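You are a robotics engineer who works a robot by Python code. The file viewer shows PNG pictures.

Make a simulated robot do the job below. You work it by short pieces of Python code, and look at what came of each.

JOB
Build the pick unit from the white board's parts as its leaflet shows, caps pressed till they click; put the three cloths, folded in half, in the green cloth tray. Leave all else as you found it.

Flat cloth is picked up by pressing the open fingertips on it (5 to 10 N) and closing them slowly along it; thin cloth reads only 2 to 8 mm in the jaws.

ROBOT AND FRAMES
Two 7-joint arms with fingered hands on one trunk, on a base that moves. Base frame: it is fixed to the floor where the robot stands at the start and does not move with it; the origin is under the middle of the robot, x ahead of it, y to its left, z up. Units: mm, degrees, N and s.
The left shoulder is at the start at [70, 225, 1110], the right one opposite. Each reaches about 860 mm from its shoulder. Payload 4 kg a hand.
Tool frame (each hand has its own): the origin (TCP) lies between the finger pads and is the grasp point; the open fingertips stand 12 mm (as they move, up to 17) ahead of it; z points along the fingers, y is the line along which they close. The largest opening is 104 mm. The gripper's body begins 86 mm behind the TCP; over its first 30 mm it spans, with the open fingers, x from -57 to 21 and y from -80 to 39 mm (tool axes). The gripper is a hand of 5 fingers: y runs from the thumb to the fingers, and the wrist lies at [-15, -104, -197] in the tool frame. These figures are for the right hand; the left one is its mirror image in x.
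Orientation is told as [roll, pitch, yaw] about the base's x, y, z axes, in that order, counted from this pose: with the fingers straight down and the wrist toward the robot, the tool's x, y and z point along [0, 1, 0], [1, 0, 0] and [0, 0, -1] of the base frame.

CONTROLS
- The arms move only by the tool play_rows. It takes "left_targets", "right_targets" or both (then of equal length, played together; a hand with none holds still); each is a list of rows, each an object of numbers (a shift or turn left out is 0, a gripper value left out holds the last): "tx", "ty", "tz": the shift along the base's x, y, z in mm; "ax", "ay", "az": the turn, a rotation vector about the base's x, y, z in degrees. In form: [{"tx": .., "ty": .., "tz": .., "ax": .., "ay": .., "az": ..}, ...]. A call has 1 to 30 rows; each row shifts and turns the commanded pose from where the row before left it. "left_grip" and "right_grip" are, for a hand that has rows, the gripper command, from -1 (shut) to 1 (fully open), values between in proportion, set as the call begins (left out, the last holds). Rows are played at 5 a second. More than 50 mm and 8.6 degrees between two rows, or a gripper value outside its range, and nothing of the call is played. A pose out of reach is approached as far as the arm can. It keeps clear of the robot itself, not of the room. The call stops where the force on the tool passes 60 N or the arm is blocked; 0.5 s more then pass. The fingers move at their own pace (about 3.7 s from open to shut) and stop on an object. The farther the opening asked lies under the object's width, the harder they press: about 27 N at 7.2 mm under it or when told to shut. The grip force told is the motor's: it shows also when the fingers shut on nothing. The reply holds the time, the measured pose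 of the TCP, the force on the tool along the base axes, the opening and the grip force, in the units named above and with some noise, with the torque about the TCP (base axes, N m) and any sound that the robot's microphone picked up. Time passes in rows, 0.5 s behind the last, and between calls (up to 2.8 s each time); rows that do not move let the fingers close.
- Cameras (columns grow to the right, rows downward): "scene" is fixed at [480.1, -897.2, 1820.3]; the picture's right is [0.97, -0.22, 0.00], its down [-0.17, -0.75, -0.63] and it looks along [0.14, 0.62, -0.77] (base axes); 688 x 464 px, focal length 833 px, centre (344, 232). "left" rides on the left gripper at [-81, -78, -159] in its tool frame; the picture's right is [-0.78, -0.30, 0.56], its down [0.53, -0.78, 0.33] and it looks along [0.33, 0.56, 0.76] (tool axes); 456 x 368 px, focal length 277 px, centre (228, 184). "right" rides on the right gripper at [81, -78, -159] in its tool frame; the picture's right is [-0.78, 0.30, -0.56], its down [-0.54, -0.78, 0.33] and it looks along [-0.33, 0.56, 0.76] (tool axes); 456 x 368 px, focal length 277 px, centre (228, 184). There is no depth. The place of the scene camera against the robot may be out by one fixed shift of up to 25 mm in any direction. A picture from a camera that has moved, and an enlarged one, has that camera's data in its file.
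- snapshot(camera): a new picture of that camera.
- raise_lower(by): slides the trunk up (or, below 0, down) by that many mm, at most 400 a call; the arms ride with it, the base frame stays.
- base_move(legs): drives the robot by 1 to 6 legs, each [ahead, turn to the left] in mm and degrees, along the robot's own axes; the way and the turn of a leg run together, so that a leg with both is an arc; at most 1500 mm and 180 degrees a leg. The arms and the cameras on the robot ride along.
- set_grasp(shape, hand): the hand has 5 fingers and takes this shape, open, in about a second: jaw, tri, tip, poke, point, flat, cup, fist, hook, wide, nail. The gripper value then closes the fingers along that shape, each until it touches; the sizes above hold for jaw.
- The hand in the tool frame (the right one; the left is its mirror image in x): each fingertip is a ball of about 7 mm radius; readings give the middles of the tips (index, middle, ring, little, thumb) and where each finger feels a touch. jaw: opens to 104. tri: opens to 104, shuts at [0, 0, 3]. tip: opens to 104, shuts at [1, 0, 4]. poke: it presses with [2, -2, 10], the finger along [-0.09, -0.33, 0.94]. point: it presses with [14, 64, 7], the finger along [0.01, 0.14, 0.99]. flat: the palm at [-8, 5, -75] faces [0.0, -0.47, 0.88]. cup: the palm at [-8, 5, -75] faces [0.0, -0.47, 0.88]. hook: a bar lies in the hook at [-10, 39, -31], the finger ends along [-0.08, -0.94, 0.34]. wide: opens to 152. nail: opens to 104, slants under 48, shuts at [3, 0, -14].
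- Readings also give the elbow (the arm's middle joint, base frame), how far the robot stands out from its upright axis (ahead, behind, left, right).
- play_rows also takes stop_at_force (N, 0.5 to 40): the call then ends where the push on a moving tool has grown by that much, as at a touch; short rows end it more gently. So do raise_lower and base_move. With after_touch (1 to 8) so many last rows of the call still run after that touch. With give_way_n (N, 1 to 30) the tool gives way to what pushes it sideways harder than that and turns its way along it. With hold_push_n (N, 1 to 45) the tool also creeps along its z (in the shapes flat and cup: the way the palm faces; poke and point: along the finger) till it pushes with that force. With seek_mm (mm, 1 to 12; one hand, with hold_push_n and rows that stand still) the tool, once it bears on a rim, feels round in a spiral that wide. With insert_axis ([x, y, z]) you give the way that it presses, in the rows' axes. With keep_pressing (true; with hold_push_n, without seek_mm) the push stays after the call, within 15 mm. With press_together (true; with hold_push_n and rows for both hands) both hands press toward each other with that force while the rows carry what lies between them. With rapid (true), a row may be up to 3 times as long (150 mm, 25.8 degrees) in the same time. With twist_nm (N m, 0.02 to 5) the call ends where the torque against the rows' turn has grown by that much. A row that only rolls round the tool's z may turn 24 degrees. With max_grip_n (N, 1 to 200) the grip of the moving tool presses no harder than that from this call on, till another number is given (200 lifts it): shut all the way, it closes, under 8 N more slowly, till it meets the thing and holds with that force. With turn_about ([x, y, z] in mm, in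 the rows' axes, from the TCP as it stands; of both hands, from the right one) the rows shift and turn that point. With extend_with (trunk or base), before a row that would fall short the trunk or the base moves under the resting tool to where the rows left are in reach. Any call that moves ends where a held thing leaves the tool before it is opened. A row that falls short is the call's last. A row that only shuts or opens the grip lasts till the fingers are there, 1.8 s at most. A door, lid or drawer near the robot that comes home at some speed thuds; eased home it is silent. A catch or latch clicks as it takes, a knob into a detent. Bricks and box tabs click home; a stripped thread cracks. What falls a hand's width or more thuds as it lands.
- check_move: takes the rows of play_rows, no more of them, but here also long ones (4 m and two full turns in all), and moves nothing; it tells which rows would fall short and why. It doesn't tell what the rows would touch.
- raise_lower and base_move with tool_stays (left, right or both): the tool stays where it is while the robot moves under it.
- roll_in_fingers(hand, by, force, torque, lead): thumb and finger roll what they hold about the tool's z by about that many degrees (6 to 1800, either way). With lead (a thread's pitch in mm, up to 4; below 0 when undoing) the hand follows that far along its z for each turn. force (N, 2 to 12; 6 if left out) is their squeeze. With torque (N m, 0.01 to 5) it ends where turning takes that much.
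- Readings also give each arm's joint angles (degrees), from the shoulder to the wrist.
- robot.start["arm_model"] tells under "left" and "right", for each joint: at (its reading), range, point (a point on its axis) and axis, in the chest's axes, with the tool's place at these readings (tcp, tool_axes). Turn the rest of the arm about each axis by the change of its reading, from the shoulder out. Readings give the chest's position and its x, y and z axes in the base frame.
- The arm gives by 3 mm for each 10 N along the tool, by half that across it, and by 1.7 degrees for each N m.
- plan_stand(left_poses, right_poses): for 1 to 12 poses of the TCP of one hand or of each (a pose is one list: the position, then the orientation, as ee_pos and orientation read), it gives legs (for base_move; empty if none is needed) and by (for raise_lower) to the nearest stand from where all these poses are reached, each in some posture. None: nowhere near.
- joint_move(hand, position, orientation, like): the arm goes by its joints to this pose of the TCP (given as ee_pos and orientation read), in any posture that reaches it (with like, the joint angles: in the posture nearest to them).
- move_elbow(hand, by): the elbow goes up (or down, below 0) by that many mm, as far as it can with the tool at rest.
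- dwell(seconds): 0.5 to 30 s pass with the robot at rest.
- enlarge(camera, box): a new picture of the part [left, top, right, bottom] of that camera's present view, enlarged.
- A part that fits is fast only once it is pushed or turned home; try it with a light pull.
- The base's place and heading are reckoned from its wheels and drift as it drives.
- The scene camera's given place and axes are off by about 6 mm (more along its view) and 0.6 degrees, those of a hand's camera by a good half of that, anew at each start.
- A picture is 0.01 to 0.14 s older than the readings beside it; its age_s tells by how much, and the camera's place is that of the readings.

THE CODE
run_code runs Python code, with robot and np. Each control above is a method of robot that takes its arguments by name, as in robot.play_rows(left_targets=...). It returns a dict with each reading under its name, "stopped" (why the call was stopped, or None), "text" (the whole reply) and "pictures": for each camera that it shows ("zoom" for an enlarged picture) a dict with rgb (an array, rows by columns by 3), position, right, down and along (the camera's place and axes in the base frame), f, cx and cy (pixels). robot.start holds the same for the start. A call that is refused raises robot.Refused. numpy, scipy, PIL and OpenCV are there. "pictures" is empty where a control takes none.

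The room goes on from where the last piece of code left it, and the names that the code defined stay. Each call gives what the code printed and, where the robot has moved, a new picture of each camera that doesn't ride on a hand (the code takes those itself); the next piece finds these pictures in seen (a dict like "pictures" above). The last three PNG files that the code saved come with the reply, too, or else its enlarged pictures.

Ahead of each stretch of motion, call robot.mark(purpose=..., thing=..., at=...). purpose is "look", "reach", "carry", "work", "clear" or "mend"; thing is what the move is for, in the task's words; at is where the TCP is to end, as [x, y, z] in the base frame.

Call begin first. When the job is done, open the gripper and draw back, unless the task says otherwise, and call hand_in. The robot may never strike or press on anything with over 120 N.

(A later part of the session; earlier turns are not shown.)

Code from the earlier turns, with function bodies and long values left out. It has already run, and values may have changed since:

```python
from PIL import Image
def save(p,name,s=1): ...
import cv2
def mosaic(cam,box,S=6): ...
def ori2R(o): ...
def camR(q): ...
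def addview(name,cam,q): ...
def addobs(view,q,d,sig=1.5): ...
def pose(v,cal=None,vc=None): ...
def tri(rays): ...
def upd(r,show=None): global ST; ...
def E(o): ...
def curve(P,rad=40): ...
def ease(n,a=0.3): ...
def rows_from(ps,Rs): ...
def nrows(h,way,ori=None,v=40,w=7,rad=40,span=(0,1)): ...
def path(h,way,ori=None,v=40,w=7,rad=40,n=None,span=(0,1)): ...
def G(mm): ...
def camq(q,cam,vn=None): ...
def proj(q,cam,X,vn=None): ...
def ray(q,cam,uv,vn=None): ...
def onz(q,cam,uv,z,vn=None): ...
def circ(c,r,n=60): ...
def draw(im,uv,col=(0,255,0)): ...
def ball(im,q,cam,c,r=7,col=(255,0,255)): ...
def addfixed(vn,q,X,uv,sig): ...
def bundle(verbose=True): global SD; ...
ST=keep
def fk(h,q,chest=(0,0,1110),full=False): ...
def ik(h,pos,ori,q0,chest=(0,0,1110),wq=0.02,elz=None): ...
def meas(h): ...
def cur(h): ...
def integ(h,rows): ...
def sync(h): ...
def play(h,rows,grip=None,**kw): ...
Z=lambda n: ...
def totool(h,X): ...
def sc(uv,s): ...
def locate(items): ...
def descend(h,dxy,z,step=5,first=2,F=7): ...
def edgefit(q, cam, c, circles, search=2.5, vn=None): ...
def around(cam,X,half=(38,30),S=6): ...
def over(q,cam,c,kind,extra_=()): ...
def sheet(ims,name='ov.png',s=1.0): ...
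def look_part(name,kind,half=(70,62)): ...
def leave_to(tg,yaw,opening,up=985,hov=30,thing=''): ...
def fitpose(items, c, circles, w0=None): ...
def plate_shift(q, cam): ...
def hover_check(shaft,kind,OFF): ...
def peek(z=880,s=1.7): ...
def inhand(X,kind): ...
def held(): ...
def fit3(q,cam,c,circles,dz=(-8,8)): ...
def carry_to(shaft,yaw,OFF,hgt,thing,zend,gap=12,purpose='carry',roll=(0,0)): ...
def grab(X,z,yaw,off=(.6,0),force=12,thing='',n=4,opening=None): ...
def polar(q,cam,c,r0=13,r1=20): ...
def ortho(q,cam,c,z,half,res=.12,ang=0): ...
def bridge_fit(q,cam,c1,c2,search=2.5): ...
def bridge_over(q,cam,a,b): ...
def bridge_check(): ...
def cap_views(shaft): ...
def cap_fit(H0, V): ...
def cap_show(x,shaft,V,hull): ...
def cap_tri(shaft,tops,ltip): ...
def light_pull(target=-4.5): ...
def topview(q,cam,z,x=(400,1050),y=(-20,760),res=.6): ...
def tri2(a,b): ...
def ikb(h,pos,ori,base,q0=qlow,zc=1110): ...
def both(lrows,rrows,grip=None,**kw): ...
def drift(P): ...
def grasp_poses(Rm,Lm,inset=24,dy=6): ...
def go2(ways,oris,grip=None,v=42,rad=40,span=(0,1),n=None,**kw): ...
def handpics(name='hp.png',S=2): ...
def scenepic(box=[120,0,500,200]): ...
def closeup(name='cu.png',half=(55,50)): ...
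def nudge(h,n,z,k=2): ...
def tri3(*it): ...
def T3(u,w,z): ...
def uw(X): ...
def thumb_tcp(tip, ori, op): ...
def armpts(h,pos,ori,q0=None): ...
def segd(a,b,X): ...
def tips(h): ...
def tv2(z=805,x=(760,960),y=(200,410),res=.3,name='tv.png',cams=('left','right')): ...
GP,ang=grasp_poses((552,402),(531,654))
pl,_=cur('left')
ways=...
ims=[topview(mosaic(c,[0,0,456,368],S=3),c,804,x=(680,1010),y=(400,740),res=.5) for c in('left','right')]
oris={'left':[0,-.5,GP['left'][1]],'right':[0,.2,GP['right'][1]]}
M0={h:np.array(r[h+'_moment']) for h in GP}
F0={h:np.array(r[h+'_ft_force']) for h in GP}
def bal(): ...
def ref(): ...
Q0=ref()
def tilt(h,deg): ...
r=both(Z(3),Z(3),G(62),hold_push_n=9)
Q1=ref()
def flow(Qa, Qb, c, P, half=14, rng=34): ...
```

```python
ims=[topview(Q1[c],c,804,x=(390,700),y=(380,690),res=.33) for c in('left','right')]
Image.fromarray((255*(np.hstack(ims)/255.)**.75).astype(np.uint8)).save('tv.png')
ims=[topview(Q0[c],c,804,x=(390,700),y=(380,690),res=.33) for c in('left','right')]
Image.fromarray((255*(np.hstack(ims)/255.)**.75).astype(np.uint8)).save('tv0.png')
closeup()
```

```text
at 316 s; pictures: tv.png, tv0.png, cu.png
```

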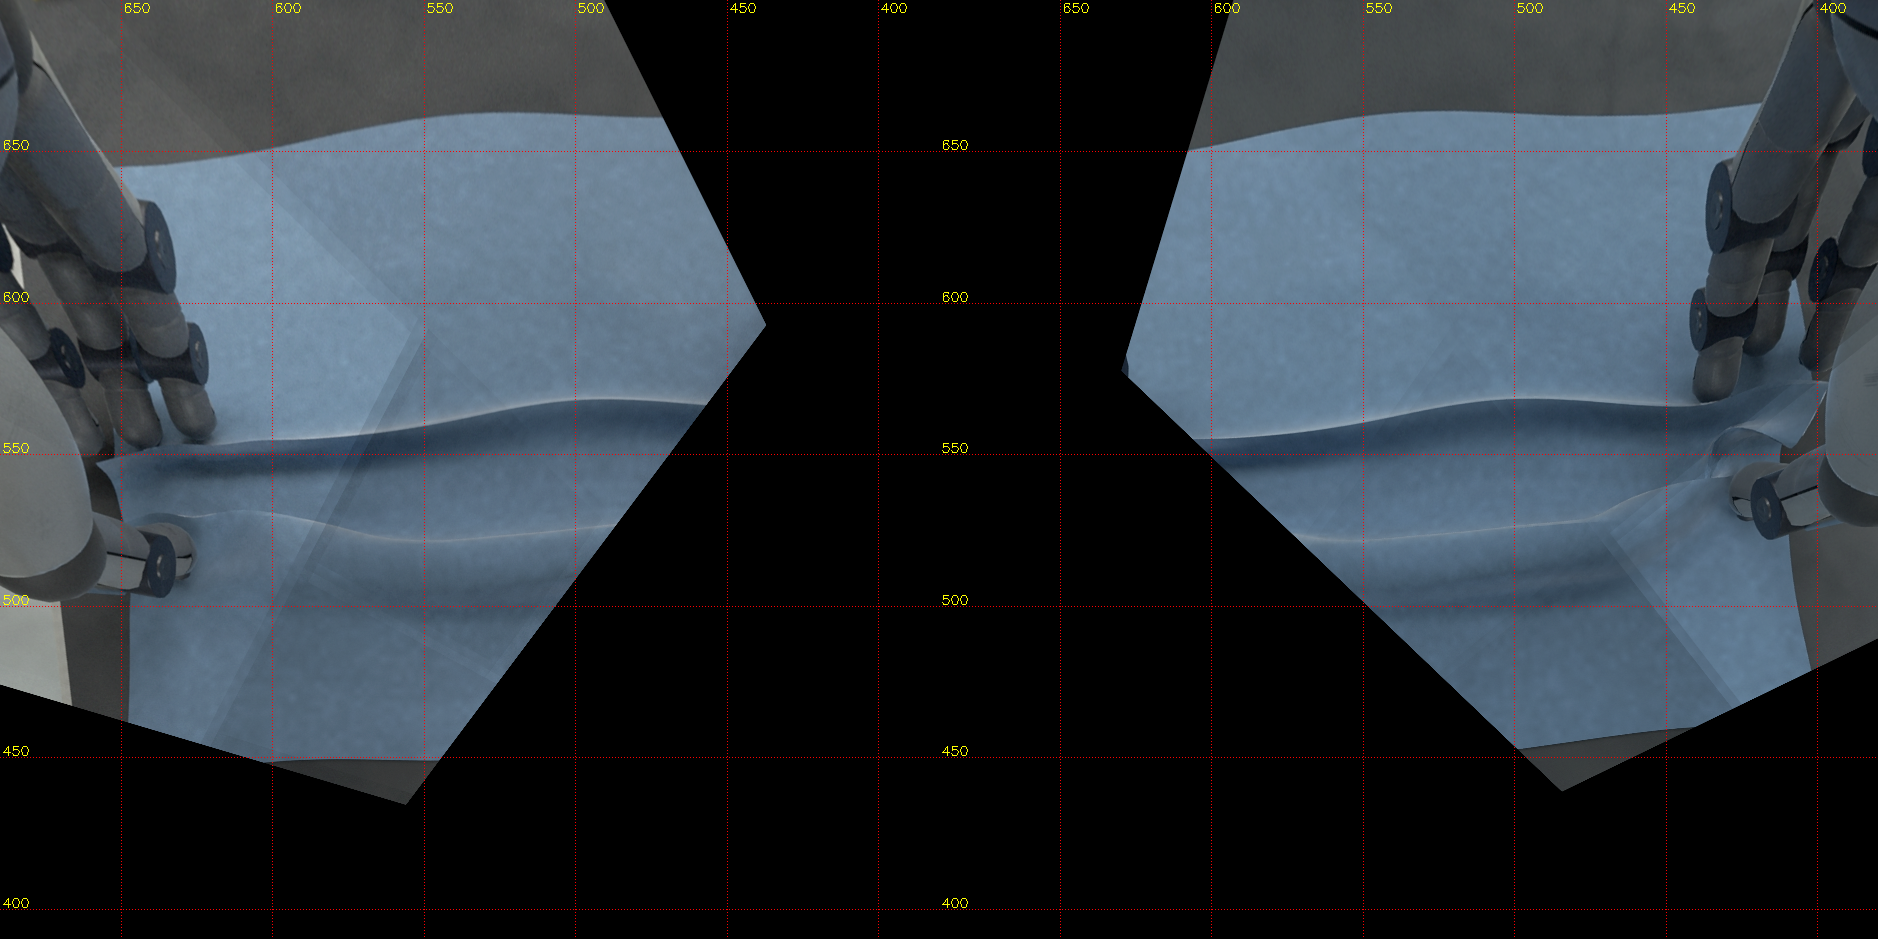

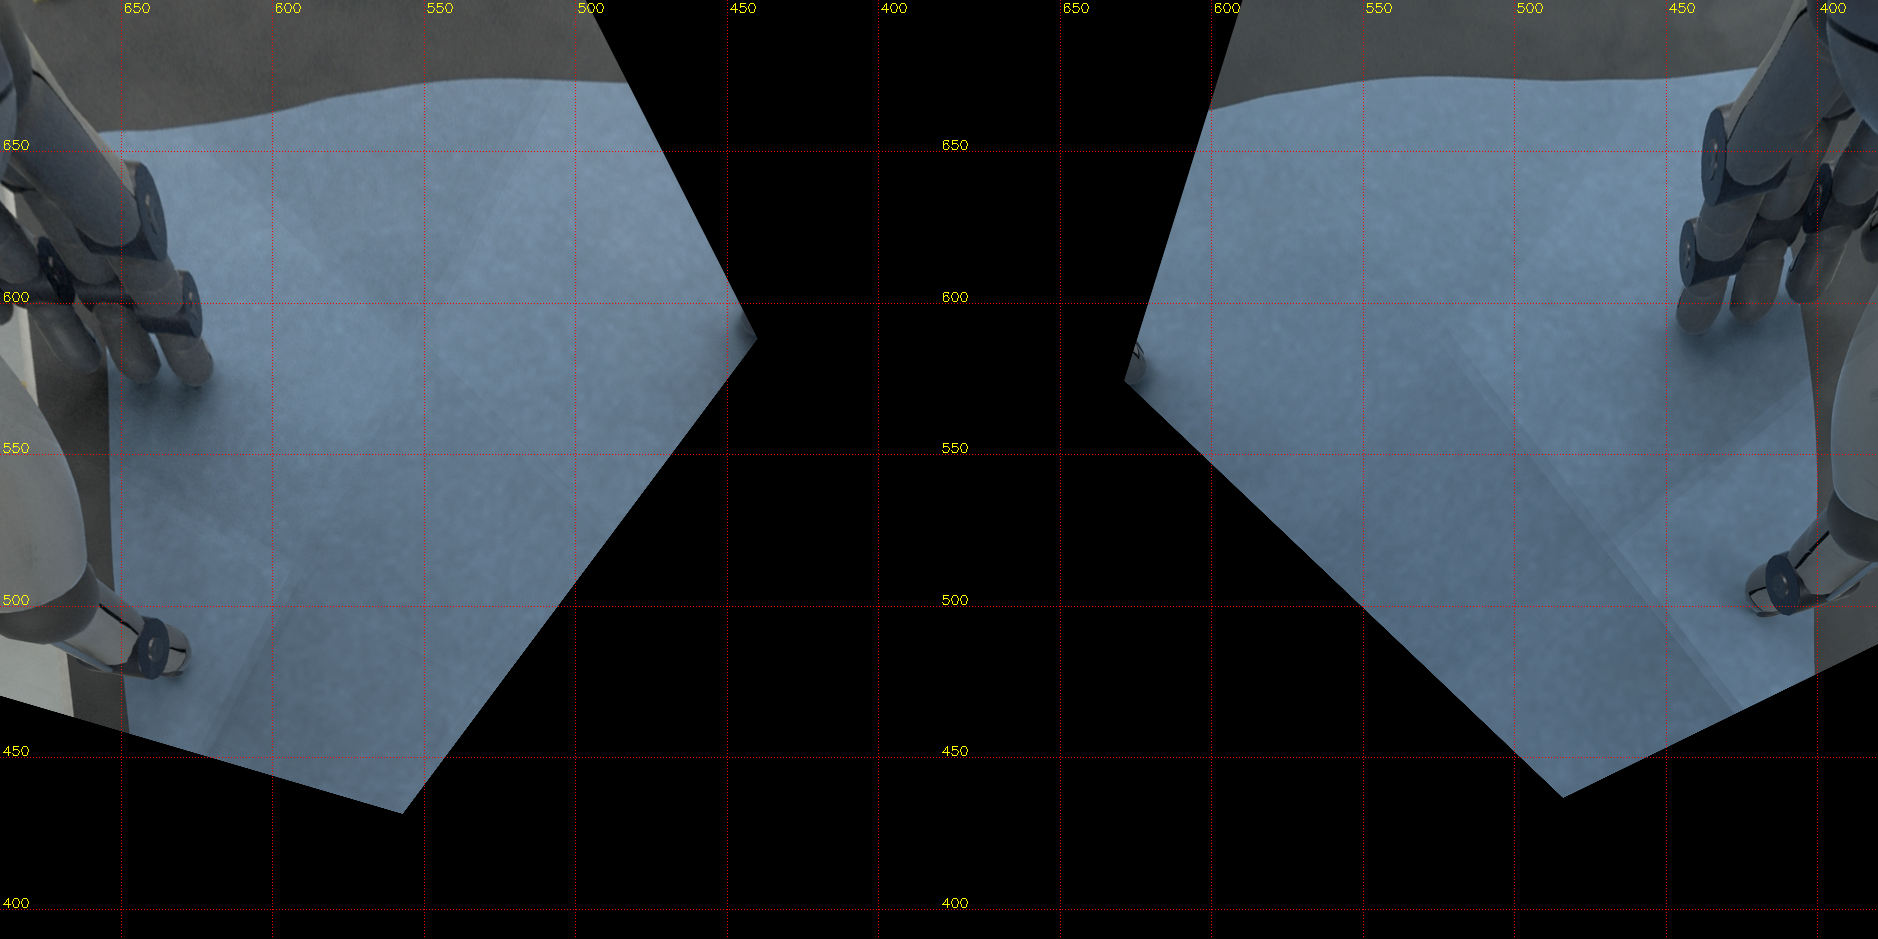

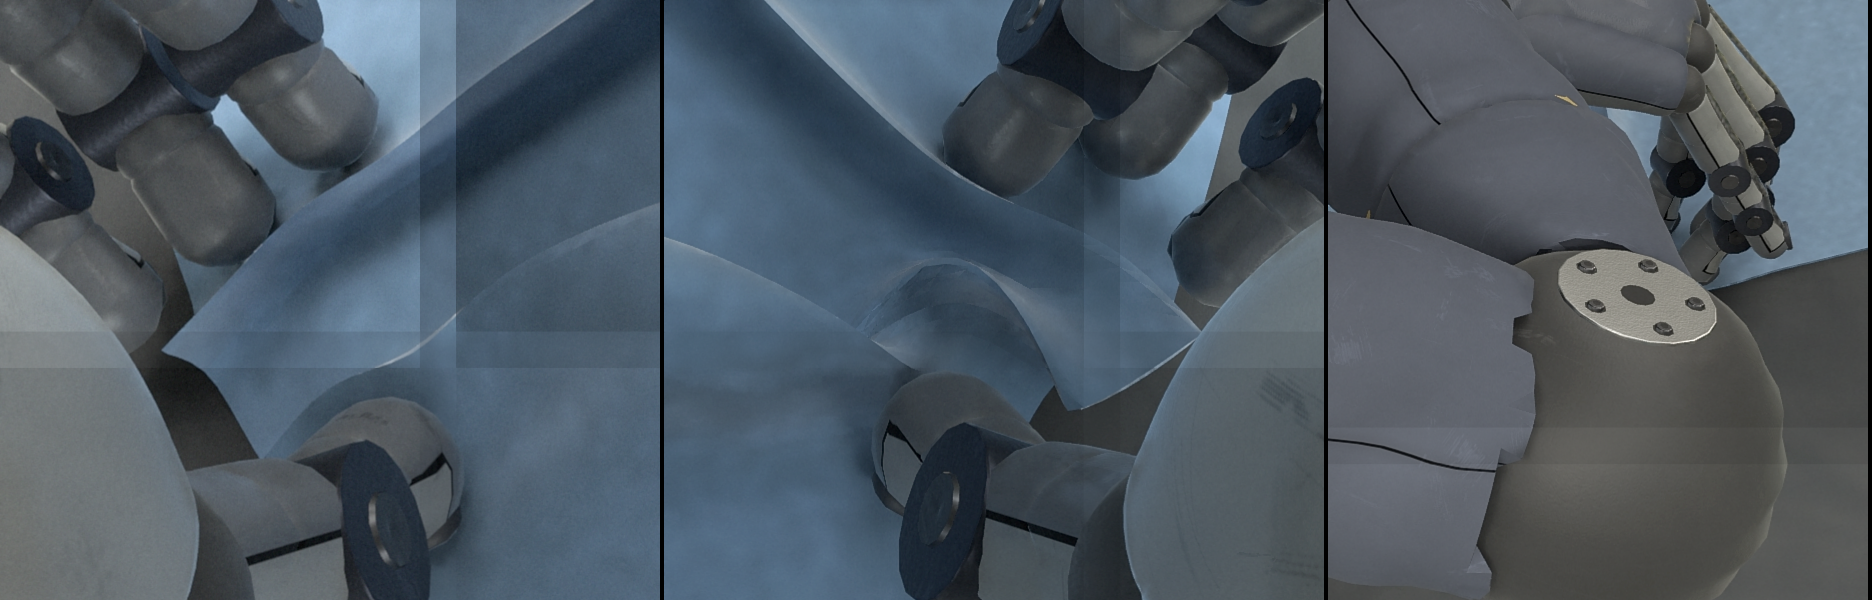

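```python
r=both([tilt('left',.7)]+Z(5),[tilt('right',.6)]+Z(5),-1,hold_push_n=7);bal()
print(tips('left'),tips('right'))
Q2=ref()
ims=[topview(Q2[c],c,804,x=(390,700),y=(380,690),res=.33) for c in('left','right')]
Image.fromarray((255*(np.hstack(ims)/255.)**.75).astype(np.uint8)).save('tv.png')
closeup()
```

```text
left pos [533.4, 630.5, 811.3] ori [-0.3, -0.2, -1.1] F [1.5, -1.1, 6.3] M [0.04, -0.18, -0.01] open 6.1 gf 27.2
right pos [549.9, 428.4, 811.4] ori [0.6, 0.0, 10.7] F [0.6, 4.5, 8.4] M [-0.03, 0.07, -0.05] open 14.8 gf 26.8
  > left_mean force: [2.33, -0.64, 7.12]
  > left_touch: [[-8.1, 11.0, 11.3], -, -, -, -]
  > right_mean force: [2.05, 2.11, 7.41]
  > right_touch: [[6.5, 12.4, 10.4], -, -, -, -]
  > left joints allow a turn about the tool's z of: [230.0, -100.0]
  > right joints allow a turn about the tool's z of: [80.0, -250.0]
Fz, centre of load ahead/left: {'right': (7.6, 8, 9), 'left': (4.8, 67, -13)}
[[541.8 619.7 808.9]
 [539.7 641.2 809.3]
 [539.3 658.3 810.5]
 [540.5 672.3 823.3]
 [534.2 627.6 812.8]] [[560.3 433.7 808.4]
 [566.2 419.4 809.2]
 [564.9 404.1 811.1]
 [597.1 393.3 822.5]
 [549.3 428.  813.7]]
at 318 s; pictures: scene, tv.png, cu.png
```

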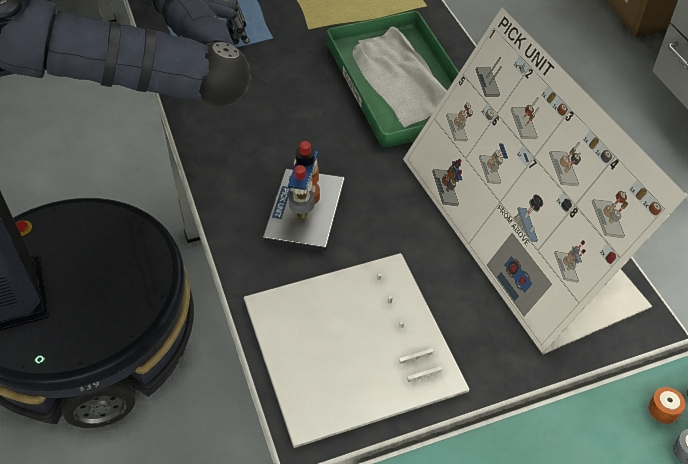

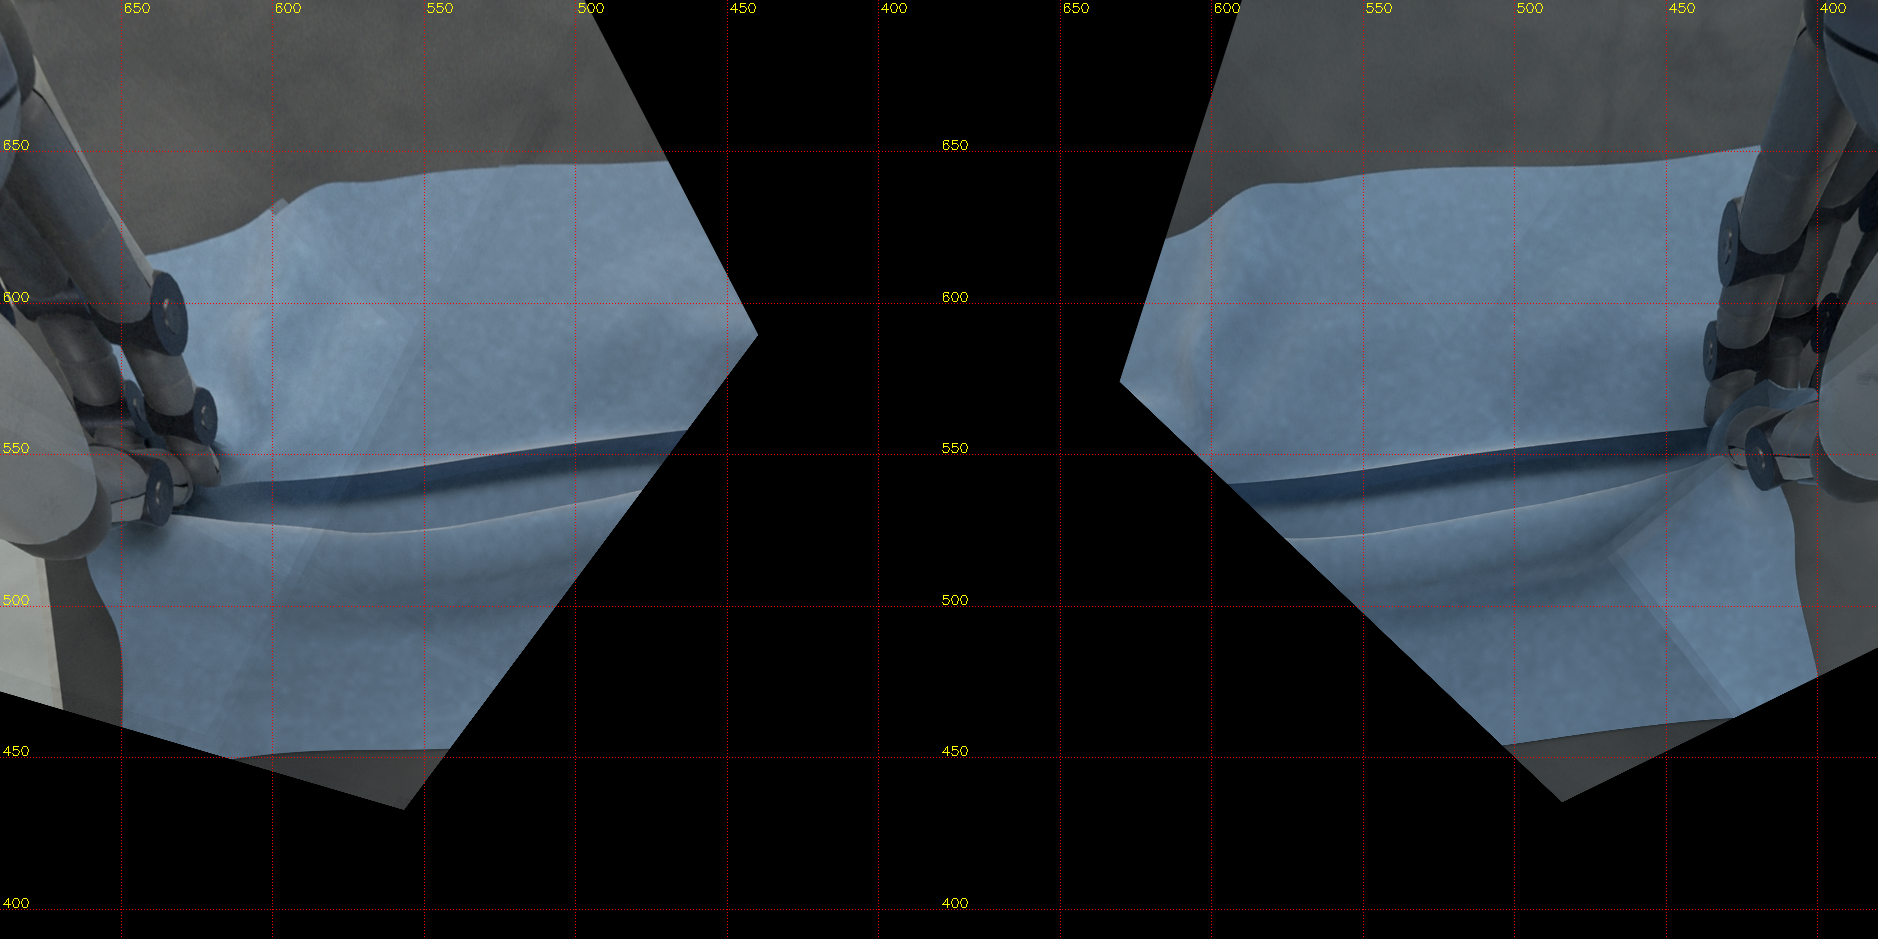

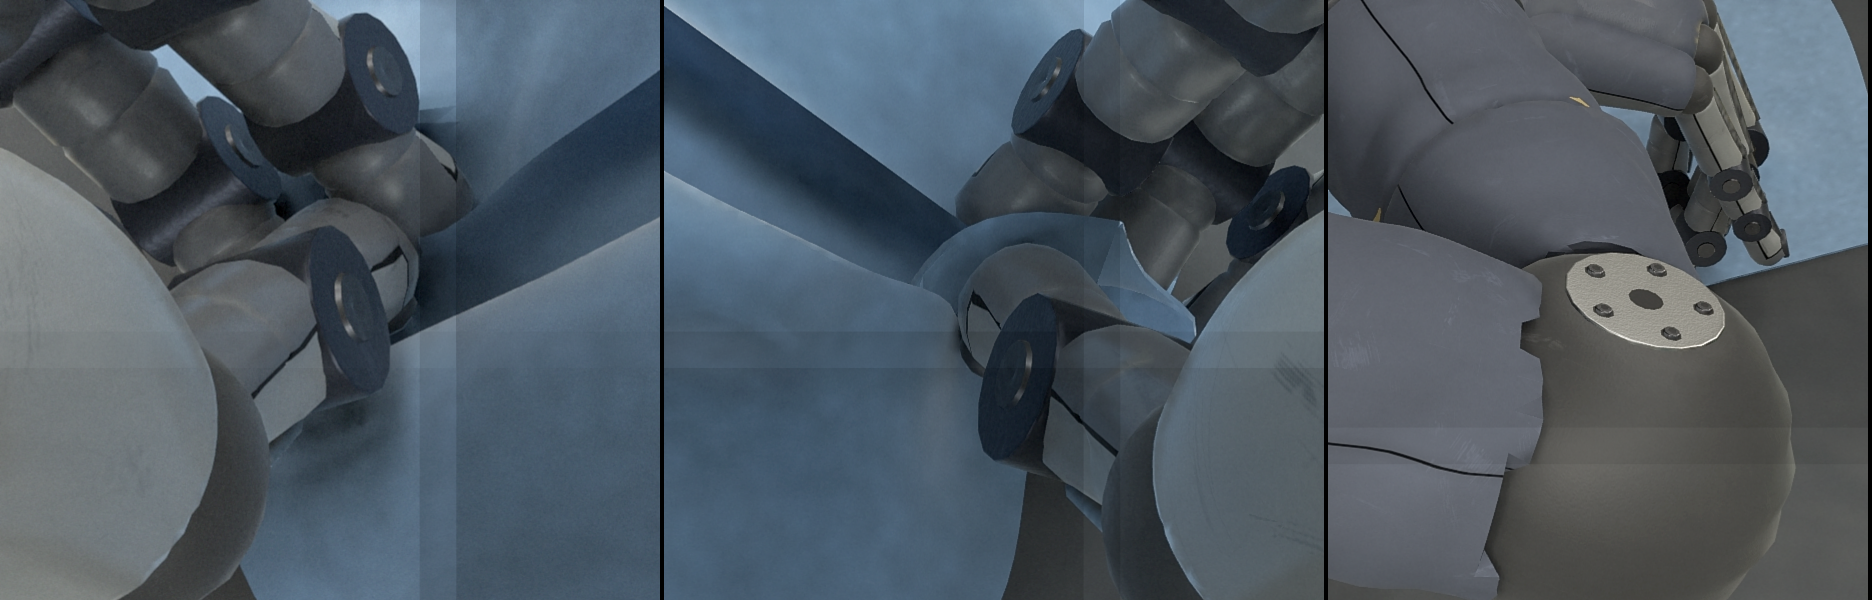

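```python
robot.mark(purpose='carry',thing='blue cloth: lift by its middle so it folds in half',at=[551,427,955])
r=both([dict(tz=z) for z in(5,8,11,12,9)],[dict(tz=z) for z in(5,8,11,12,9)])
print(tips('left'),tips('right'))
handpics();closeup()
```

```text
left pos [531.9, 628.5, 853.0] ori [-0.3, 0.3, -1.4] F [0.2, -4.3, 1.2] M [0.26, 0.17, 0.07] open 0.0 gf 27.2
right pos [550.1, 428.0, 853.5] ori [0.4, 0.4, 10.6] F [0.8, 3.9, 1.0] M [-0.16, 0.13, -0.07] open 9.9 gf 27.1
  > left joints allow a turn about the tool's z of: [230.0, -100.0]
  > right joints allow a turn about the tool's z of: [80.0, -250.0]
[[541.3 623.  848.3]
 [538.6 639.2 849.4]
 [532.4 656.5 852.2]
 [535.3 671.  865.8]
 [534.3 628.5 853.9]] [[563.3 434.7 849. ]
 [562.6 418.4 851.5]
 [562.6 401.8 852.6]
 [597.3 392.9 864.5]
 [552.4 428.6 855.4]]
at 320 s; pictures: scene, hp.png, cu.png
```

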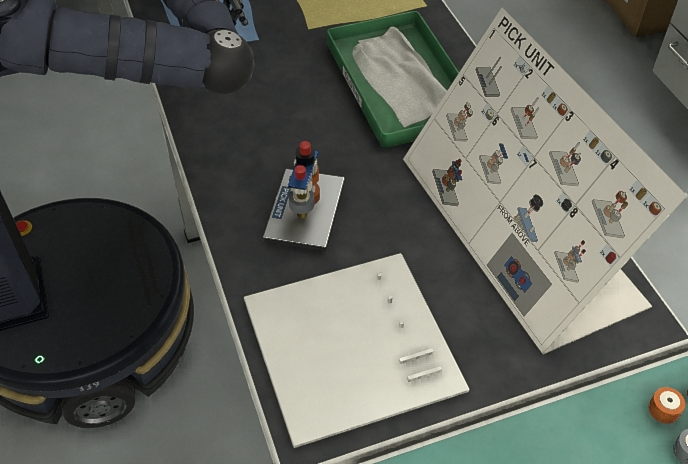

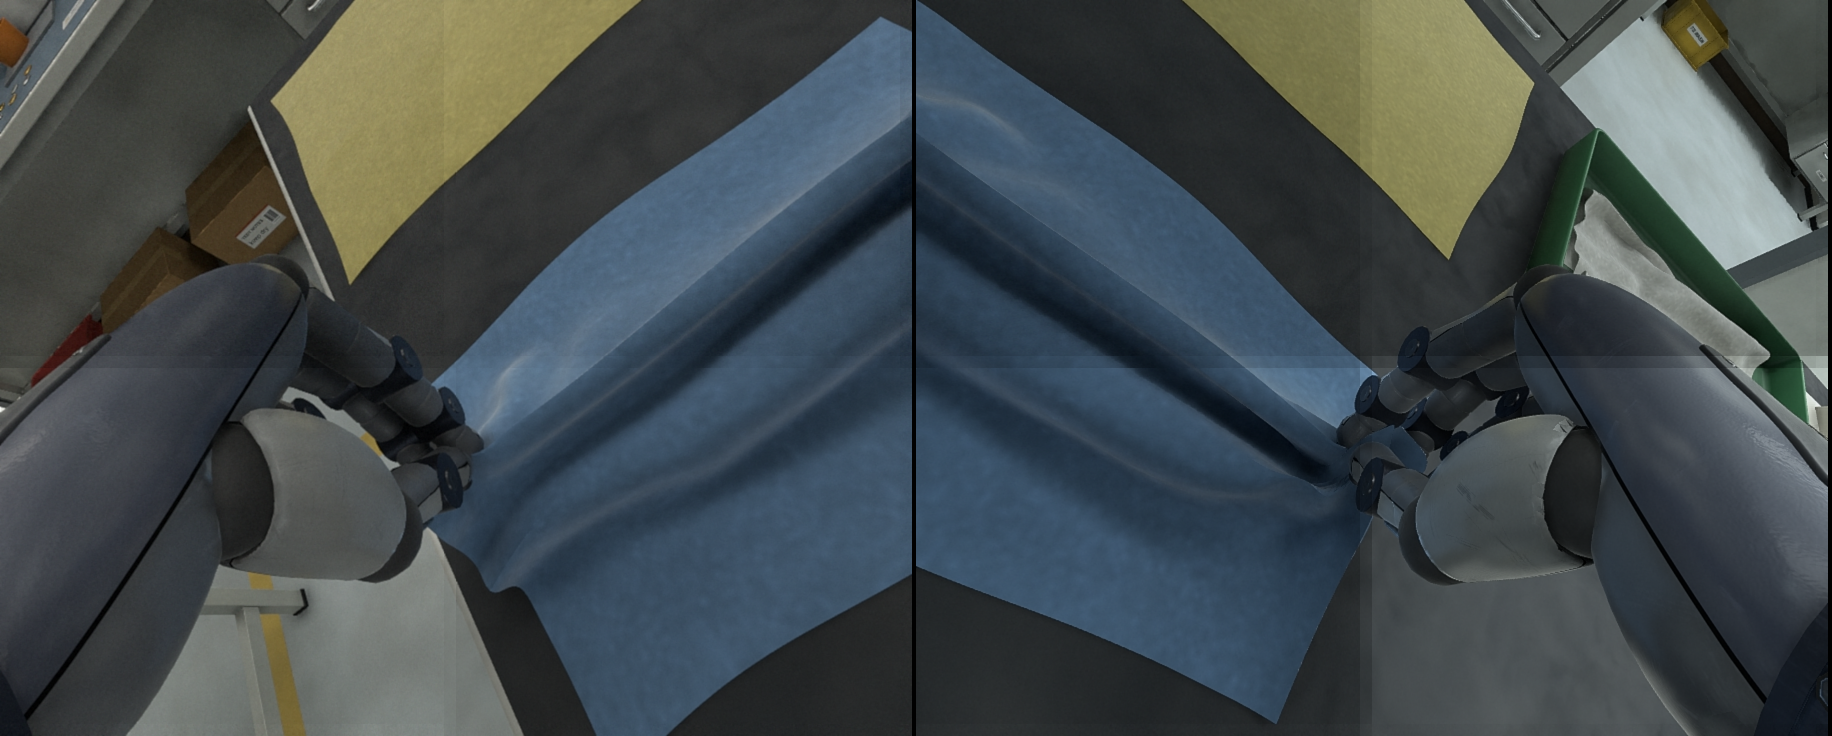

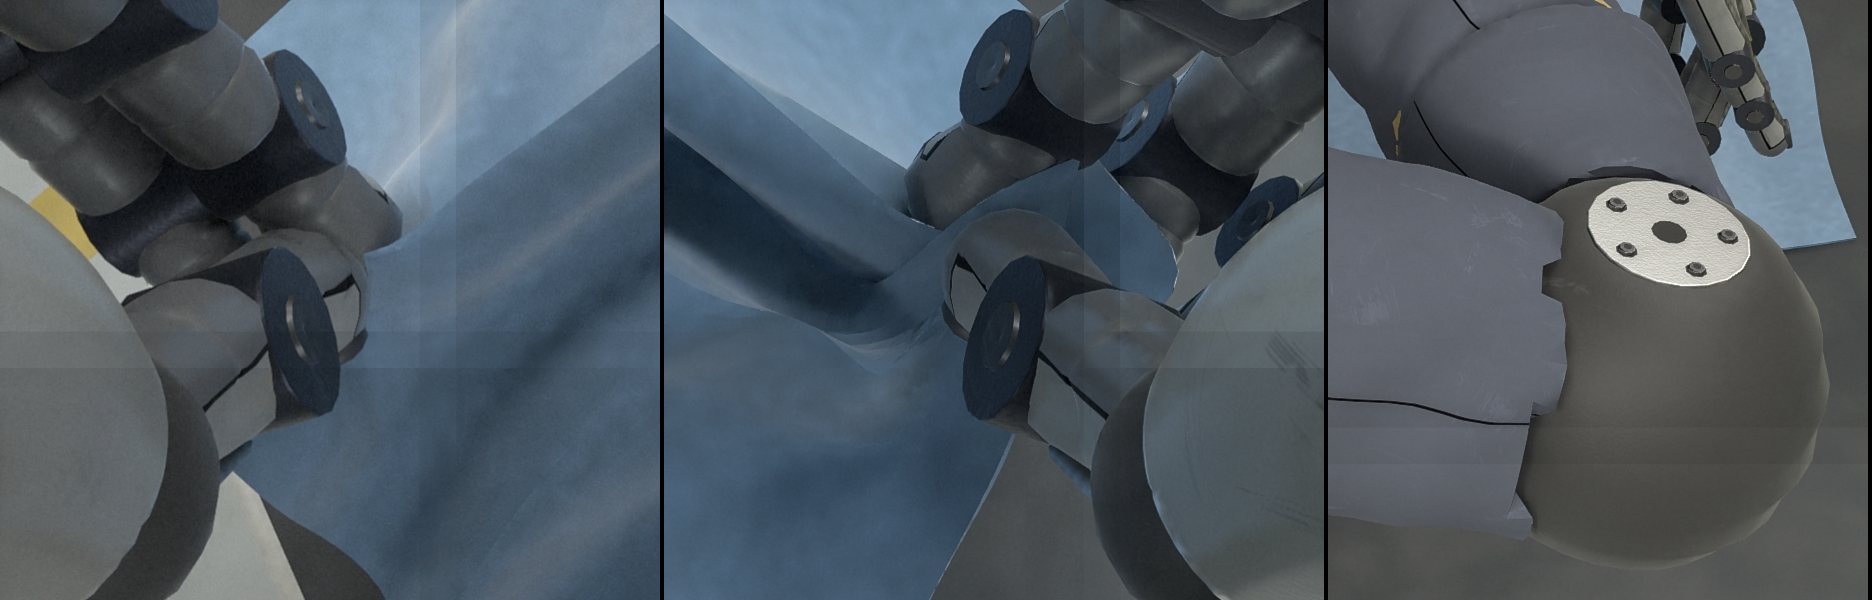

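```python
robot.mark(purpose='mend',thing='blue cloth: pinch its left end anew',at=[530,628,813])
r=play('left',[dict(ty=-2,tz=-3)]*2+[dict(tz=-3)]*3+Z(7),G(70))
print(tips('left'))
Q2=ref()
ims=[topview(Q2[c],c,804,x=(390,700),y=(380,690),res=.33) for c in('left','right')]
Image.fromarray((255*(np.hstack(ims)/255.)**.75).astype(np.uint8)).save('tv.png')
handpics()
```

```text
left pos [532.0, 626.1, 838.0] ori [-0.2, 0.3, -1.3] F [-0.2, -0.9, 1.4] M [0.28, 0.25, 0.13] open 71.1 gf 0.0
  > left_mean force: [-0.26, -0.91, 1.38]
  > right_mean force: [0.72, 1.43, 0.77]
  > left joints allow a turn about the tool's z of: [230.0, -100.0]
[[573.8 619.2 833.3]
 [574.4 636.  833.8]
 [574.4 651.9 837.2]
 [578.2 667.7 852.1]
 [488.2 627.6 834.7]]
at 323 s; pictures: scene, tv.png, hp.png
```

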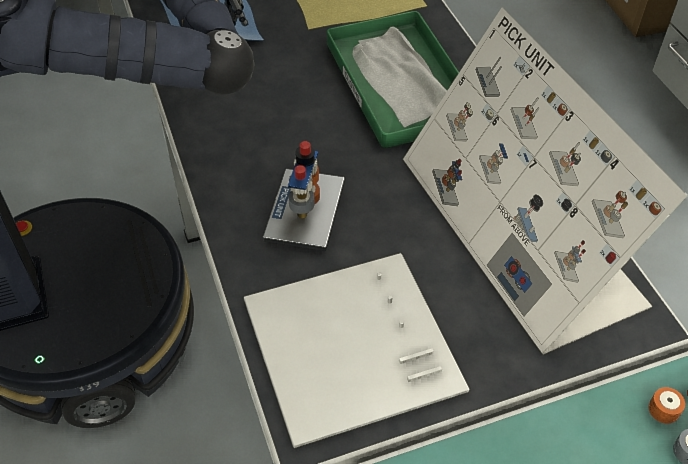

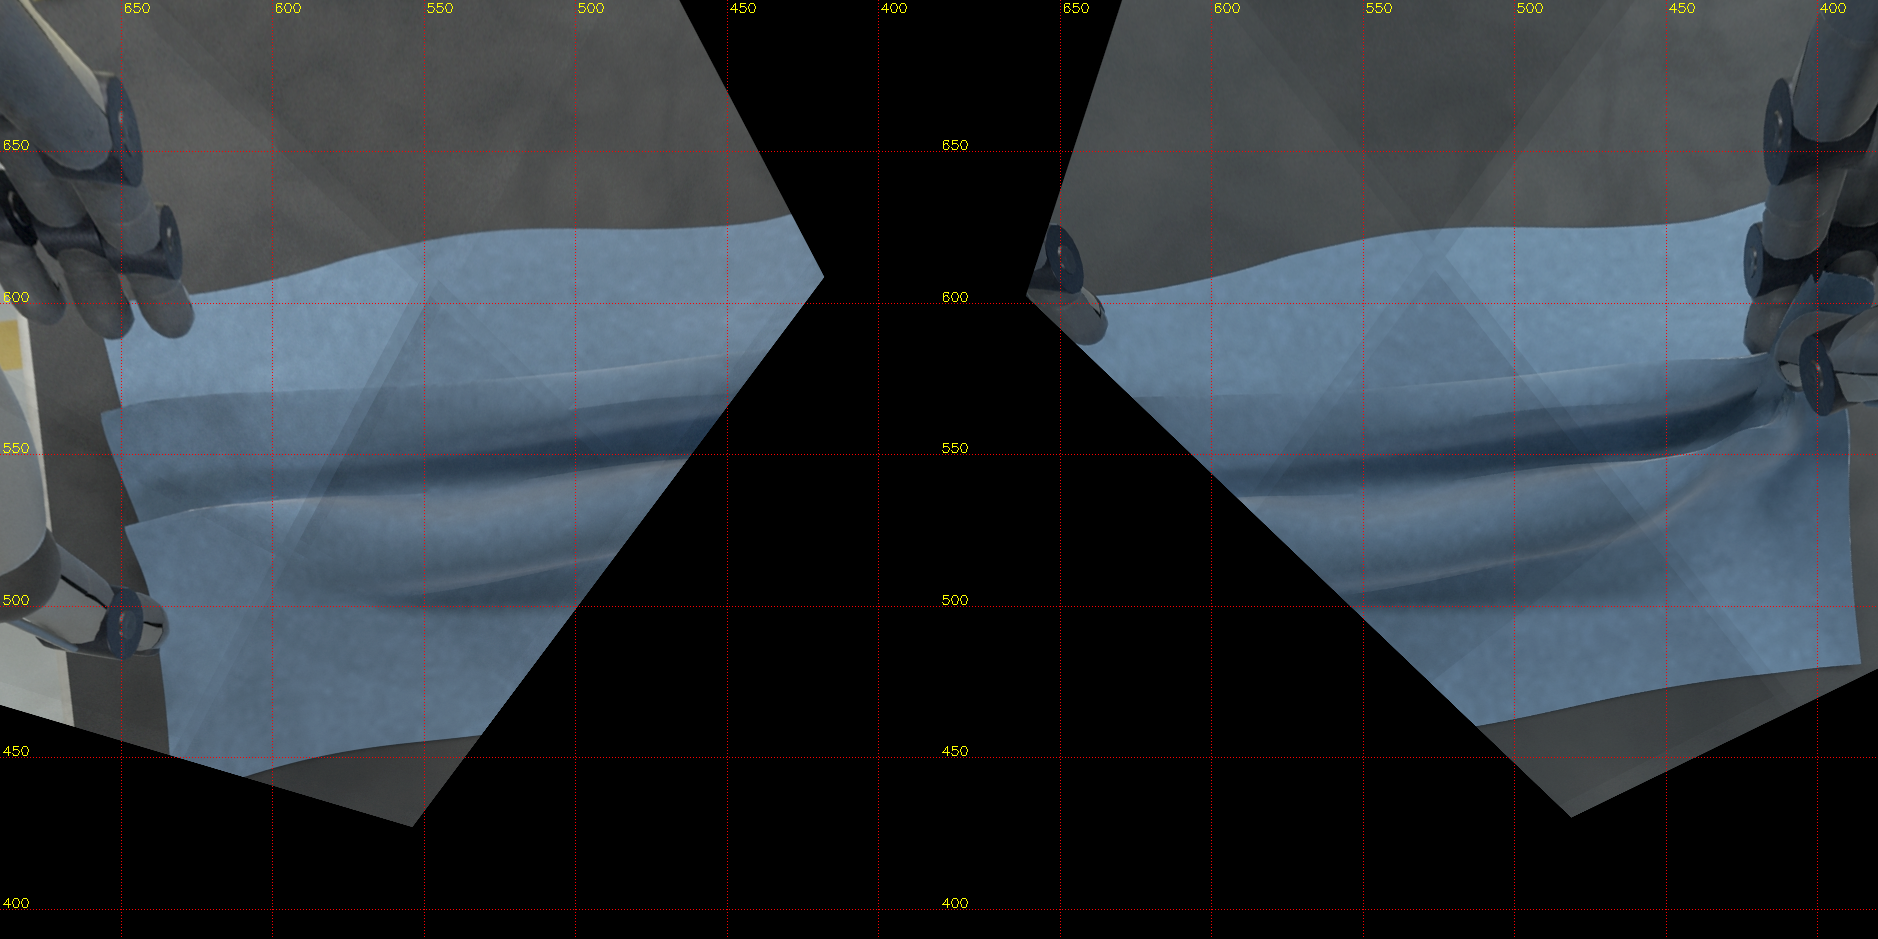

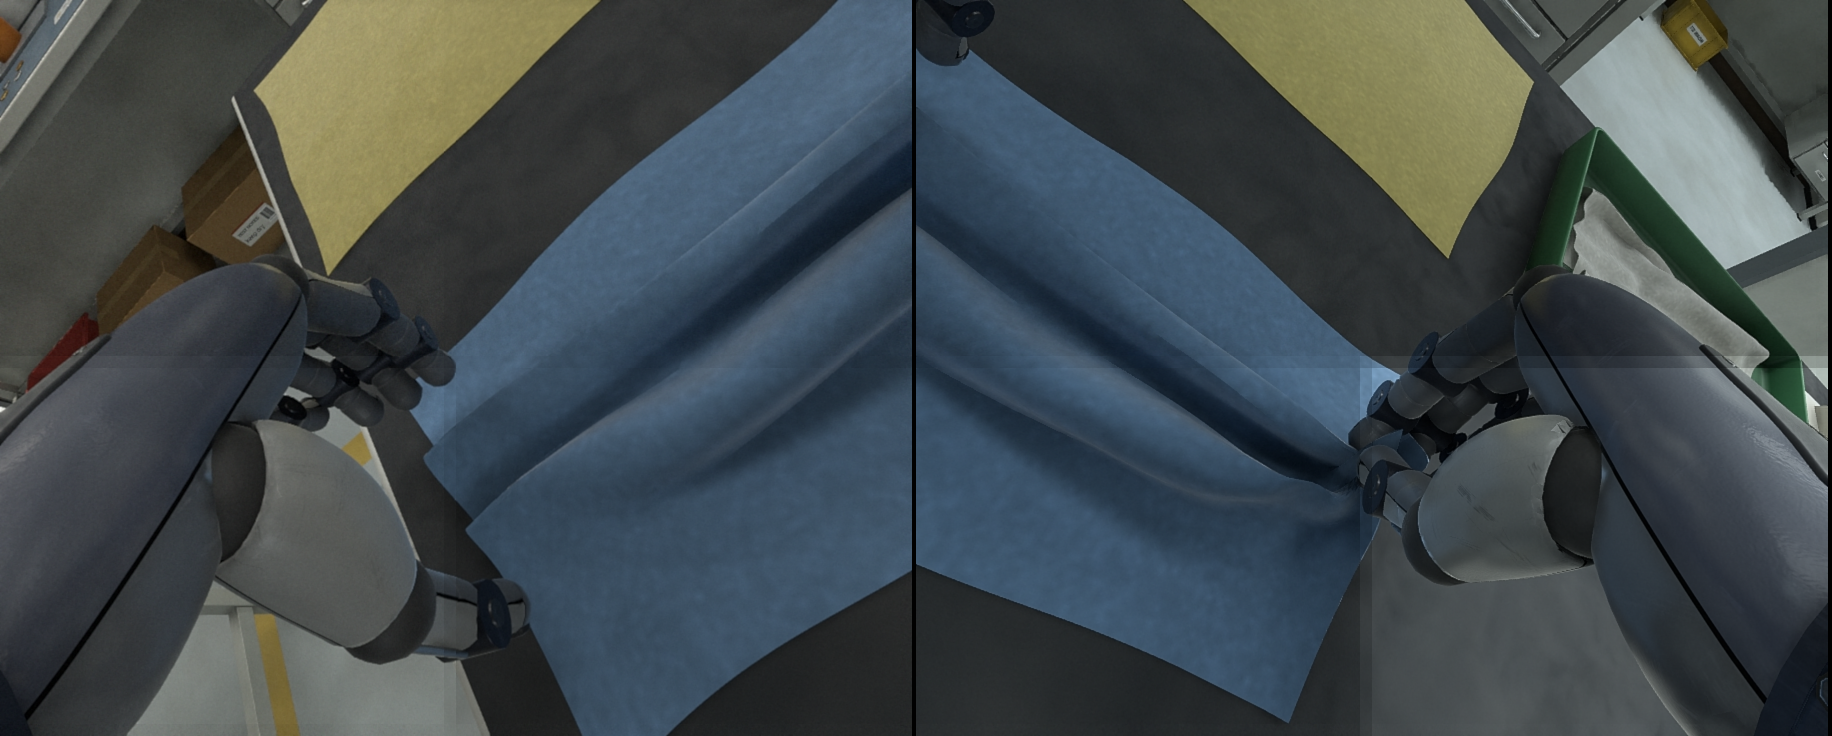

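```python
robot.mark(purpose='mend',thing='blue cloth: stroke out the pleats at its left end',at=[533,622,812])
rows=path('left',[[533,622,830],[533,622,816]],[0,-.4,-1.3],n=5)
c=robot.check_move(left_targets=rows)['text'];assert c.startswith('every row'),c
r=play('left',rows,G(58))
r=play('left',Z(6),hold_push_n=7)
print(tips('left'))
a=mosaic('left',[160,150,330,330],S=4)['rgb']
r=play('left',Z(9),1,hold_push_n=7)
print(tips('left'))
sheet([a,mosaic('left',[160,150,330,330],S=4)['rgb']],'a.png')
Q2=ref()
ims=[topview(Q2[c],c,804,x=(390,700),y=(380,690),res=.33) for c in('left','right')]
Image.fromarray((255*(np.hstack(ims)/255.)**.75).astype(np.uint8)).save('tv.png')
```

```text
left pos [532.9, 621.6, 815.8] ori [0.2, -0.2, -1.3] F [0.6, -1.3, 1.3] M [0.18, 0.25, 0.08] open 58.1 gf 0.1
  > left joints allow a turn about the tool's z of: [230.0, -100.0]
left pos [533.1, 622.0, 812.2] ori [0.2, -0.3, -1.2] F [1.3, -1.0, 8.0] M [0.24, 0.39, 0.07] open 58.1 gf 0.0
  > left_mean force: [0.78, -0.98, 3.85]
  > right_mean force: [0.73, 1.41, 0.75]
  > left joints allow a turn about the tool's z of: [230.0, -100.0]
[[568.5 615.  808.3]
 [570.  632.1 808.4]
 [569.8 647.9 812.7]
 [571.4 663.3 824.4]
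 [495.9 623.  809.2]]
left pos [534.1, 621.8, 812.0] ori [0.3, -1.0, -1.3] F [1.1, -0.7, 7.6] M [0.09, -0.01, -0.05] open 98.4 gf 0.1
  > left_mean force: [1.32, -0.41, 7.65]
  > right_mean force: [0.23, 1.67, 1.11]
  > left joints allow a turn about the tool's z of: [230.0, -100.0]
[[591.2 615.  810.2]
 [590.  632.  808. ]
 [593.1 648.4 812.1]
 [591.7 663.3 831.5]
 [477.1 622.1 808.6]]
at 329 s; pictures: scene, a.png, tv.png
```

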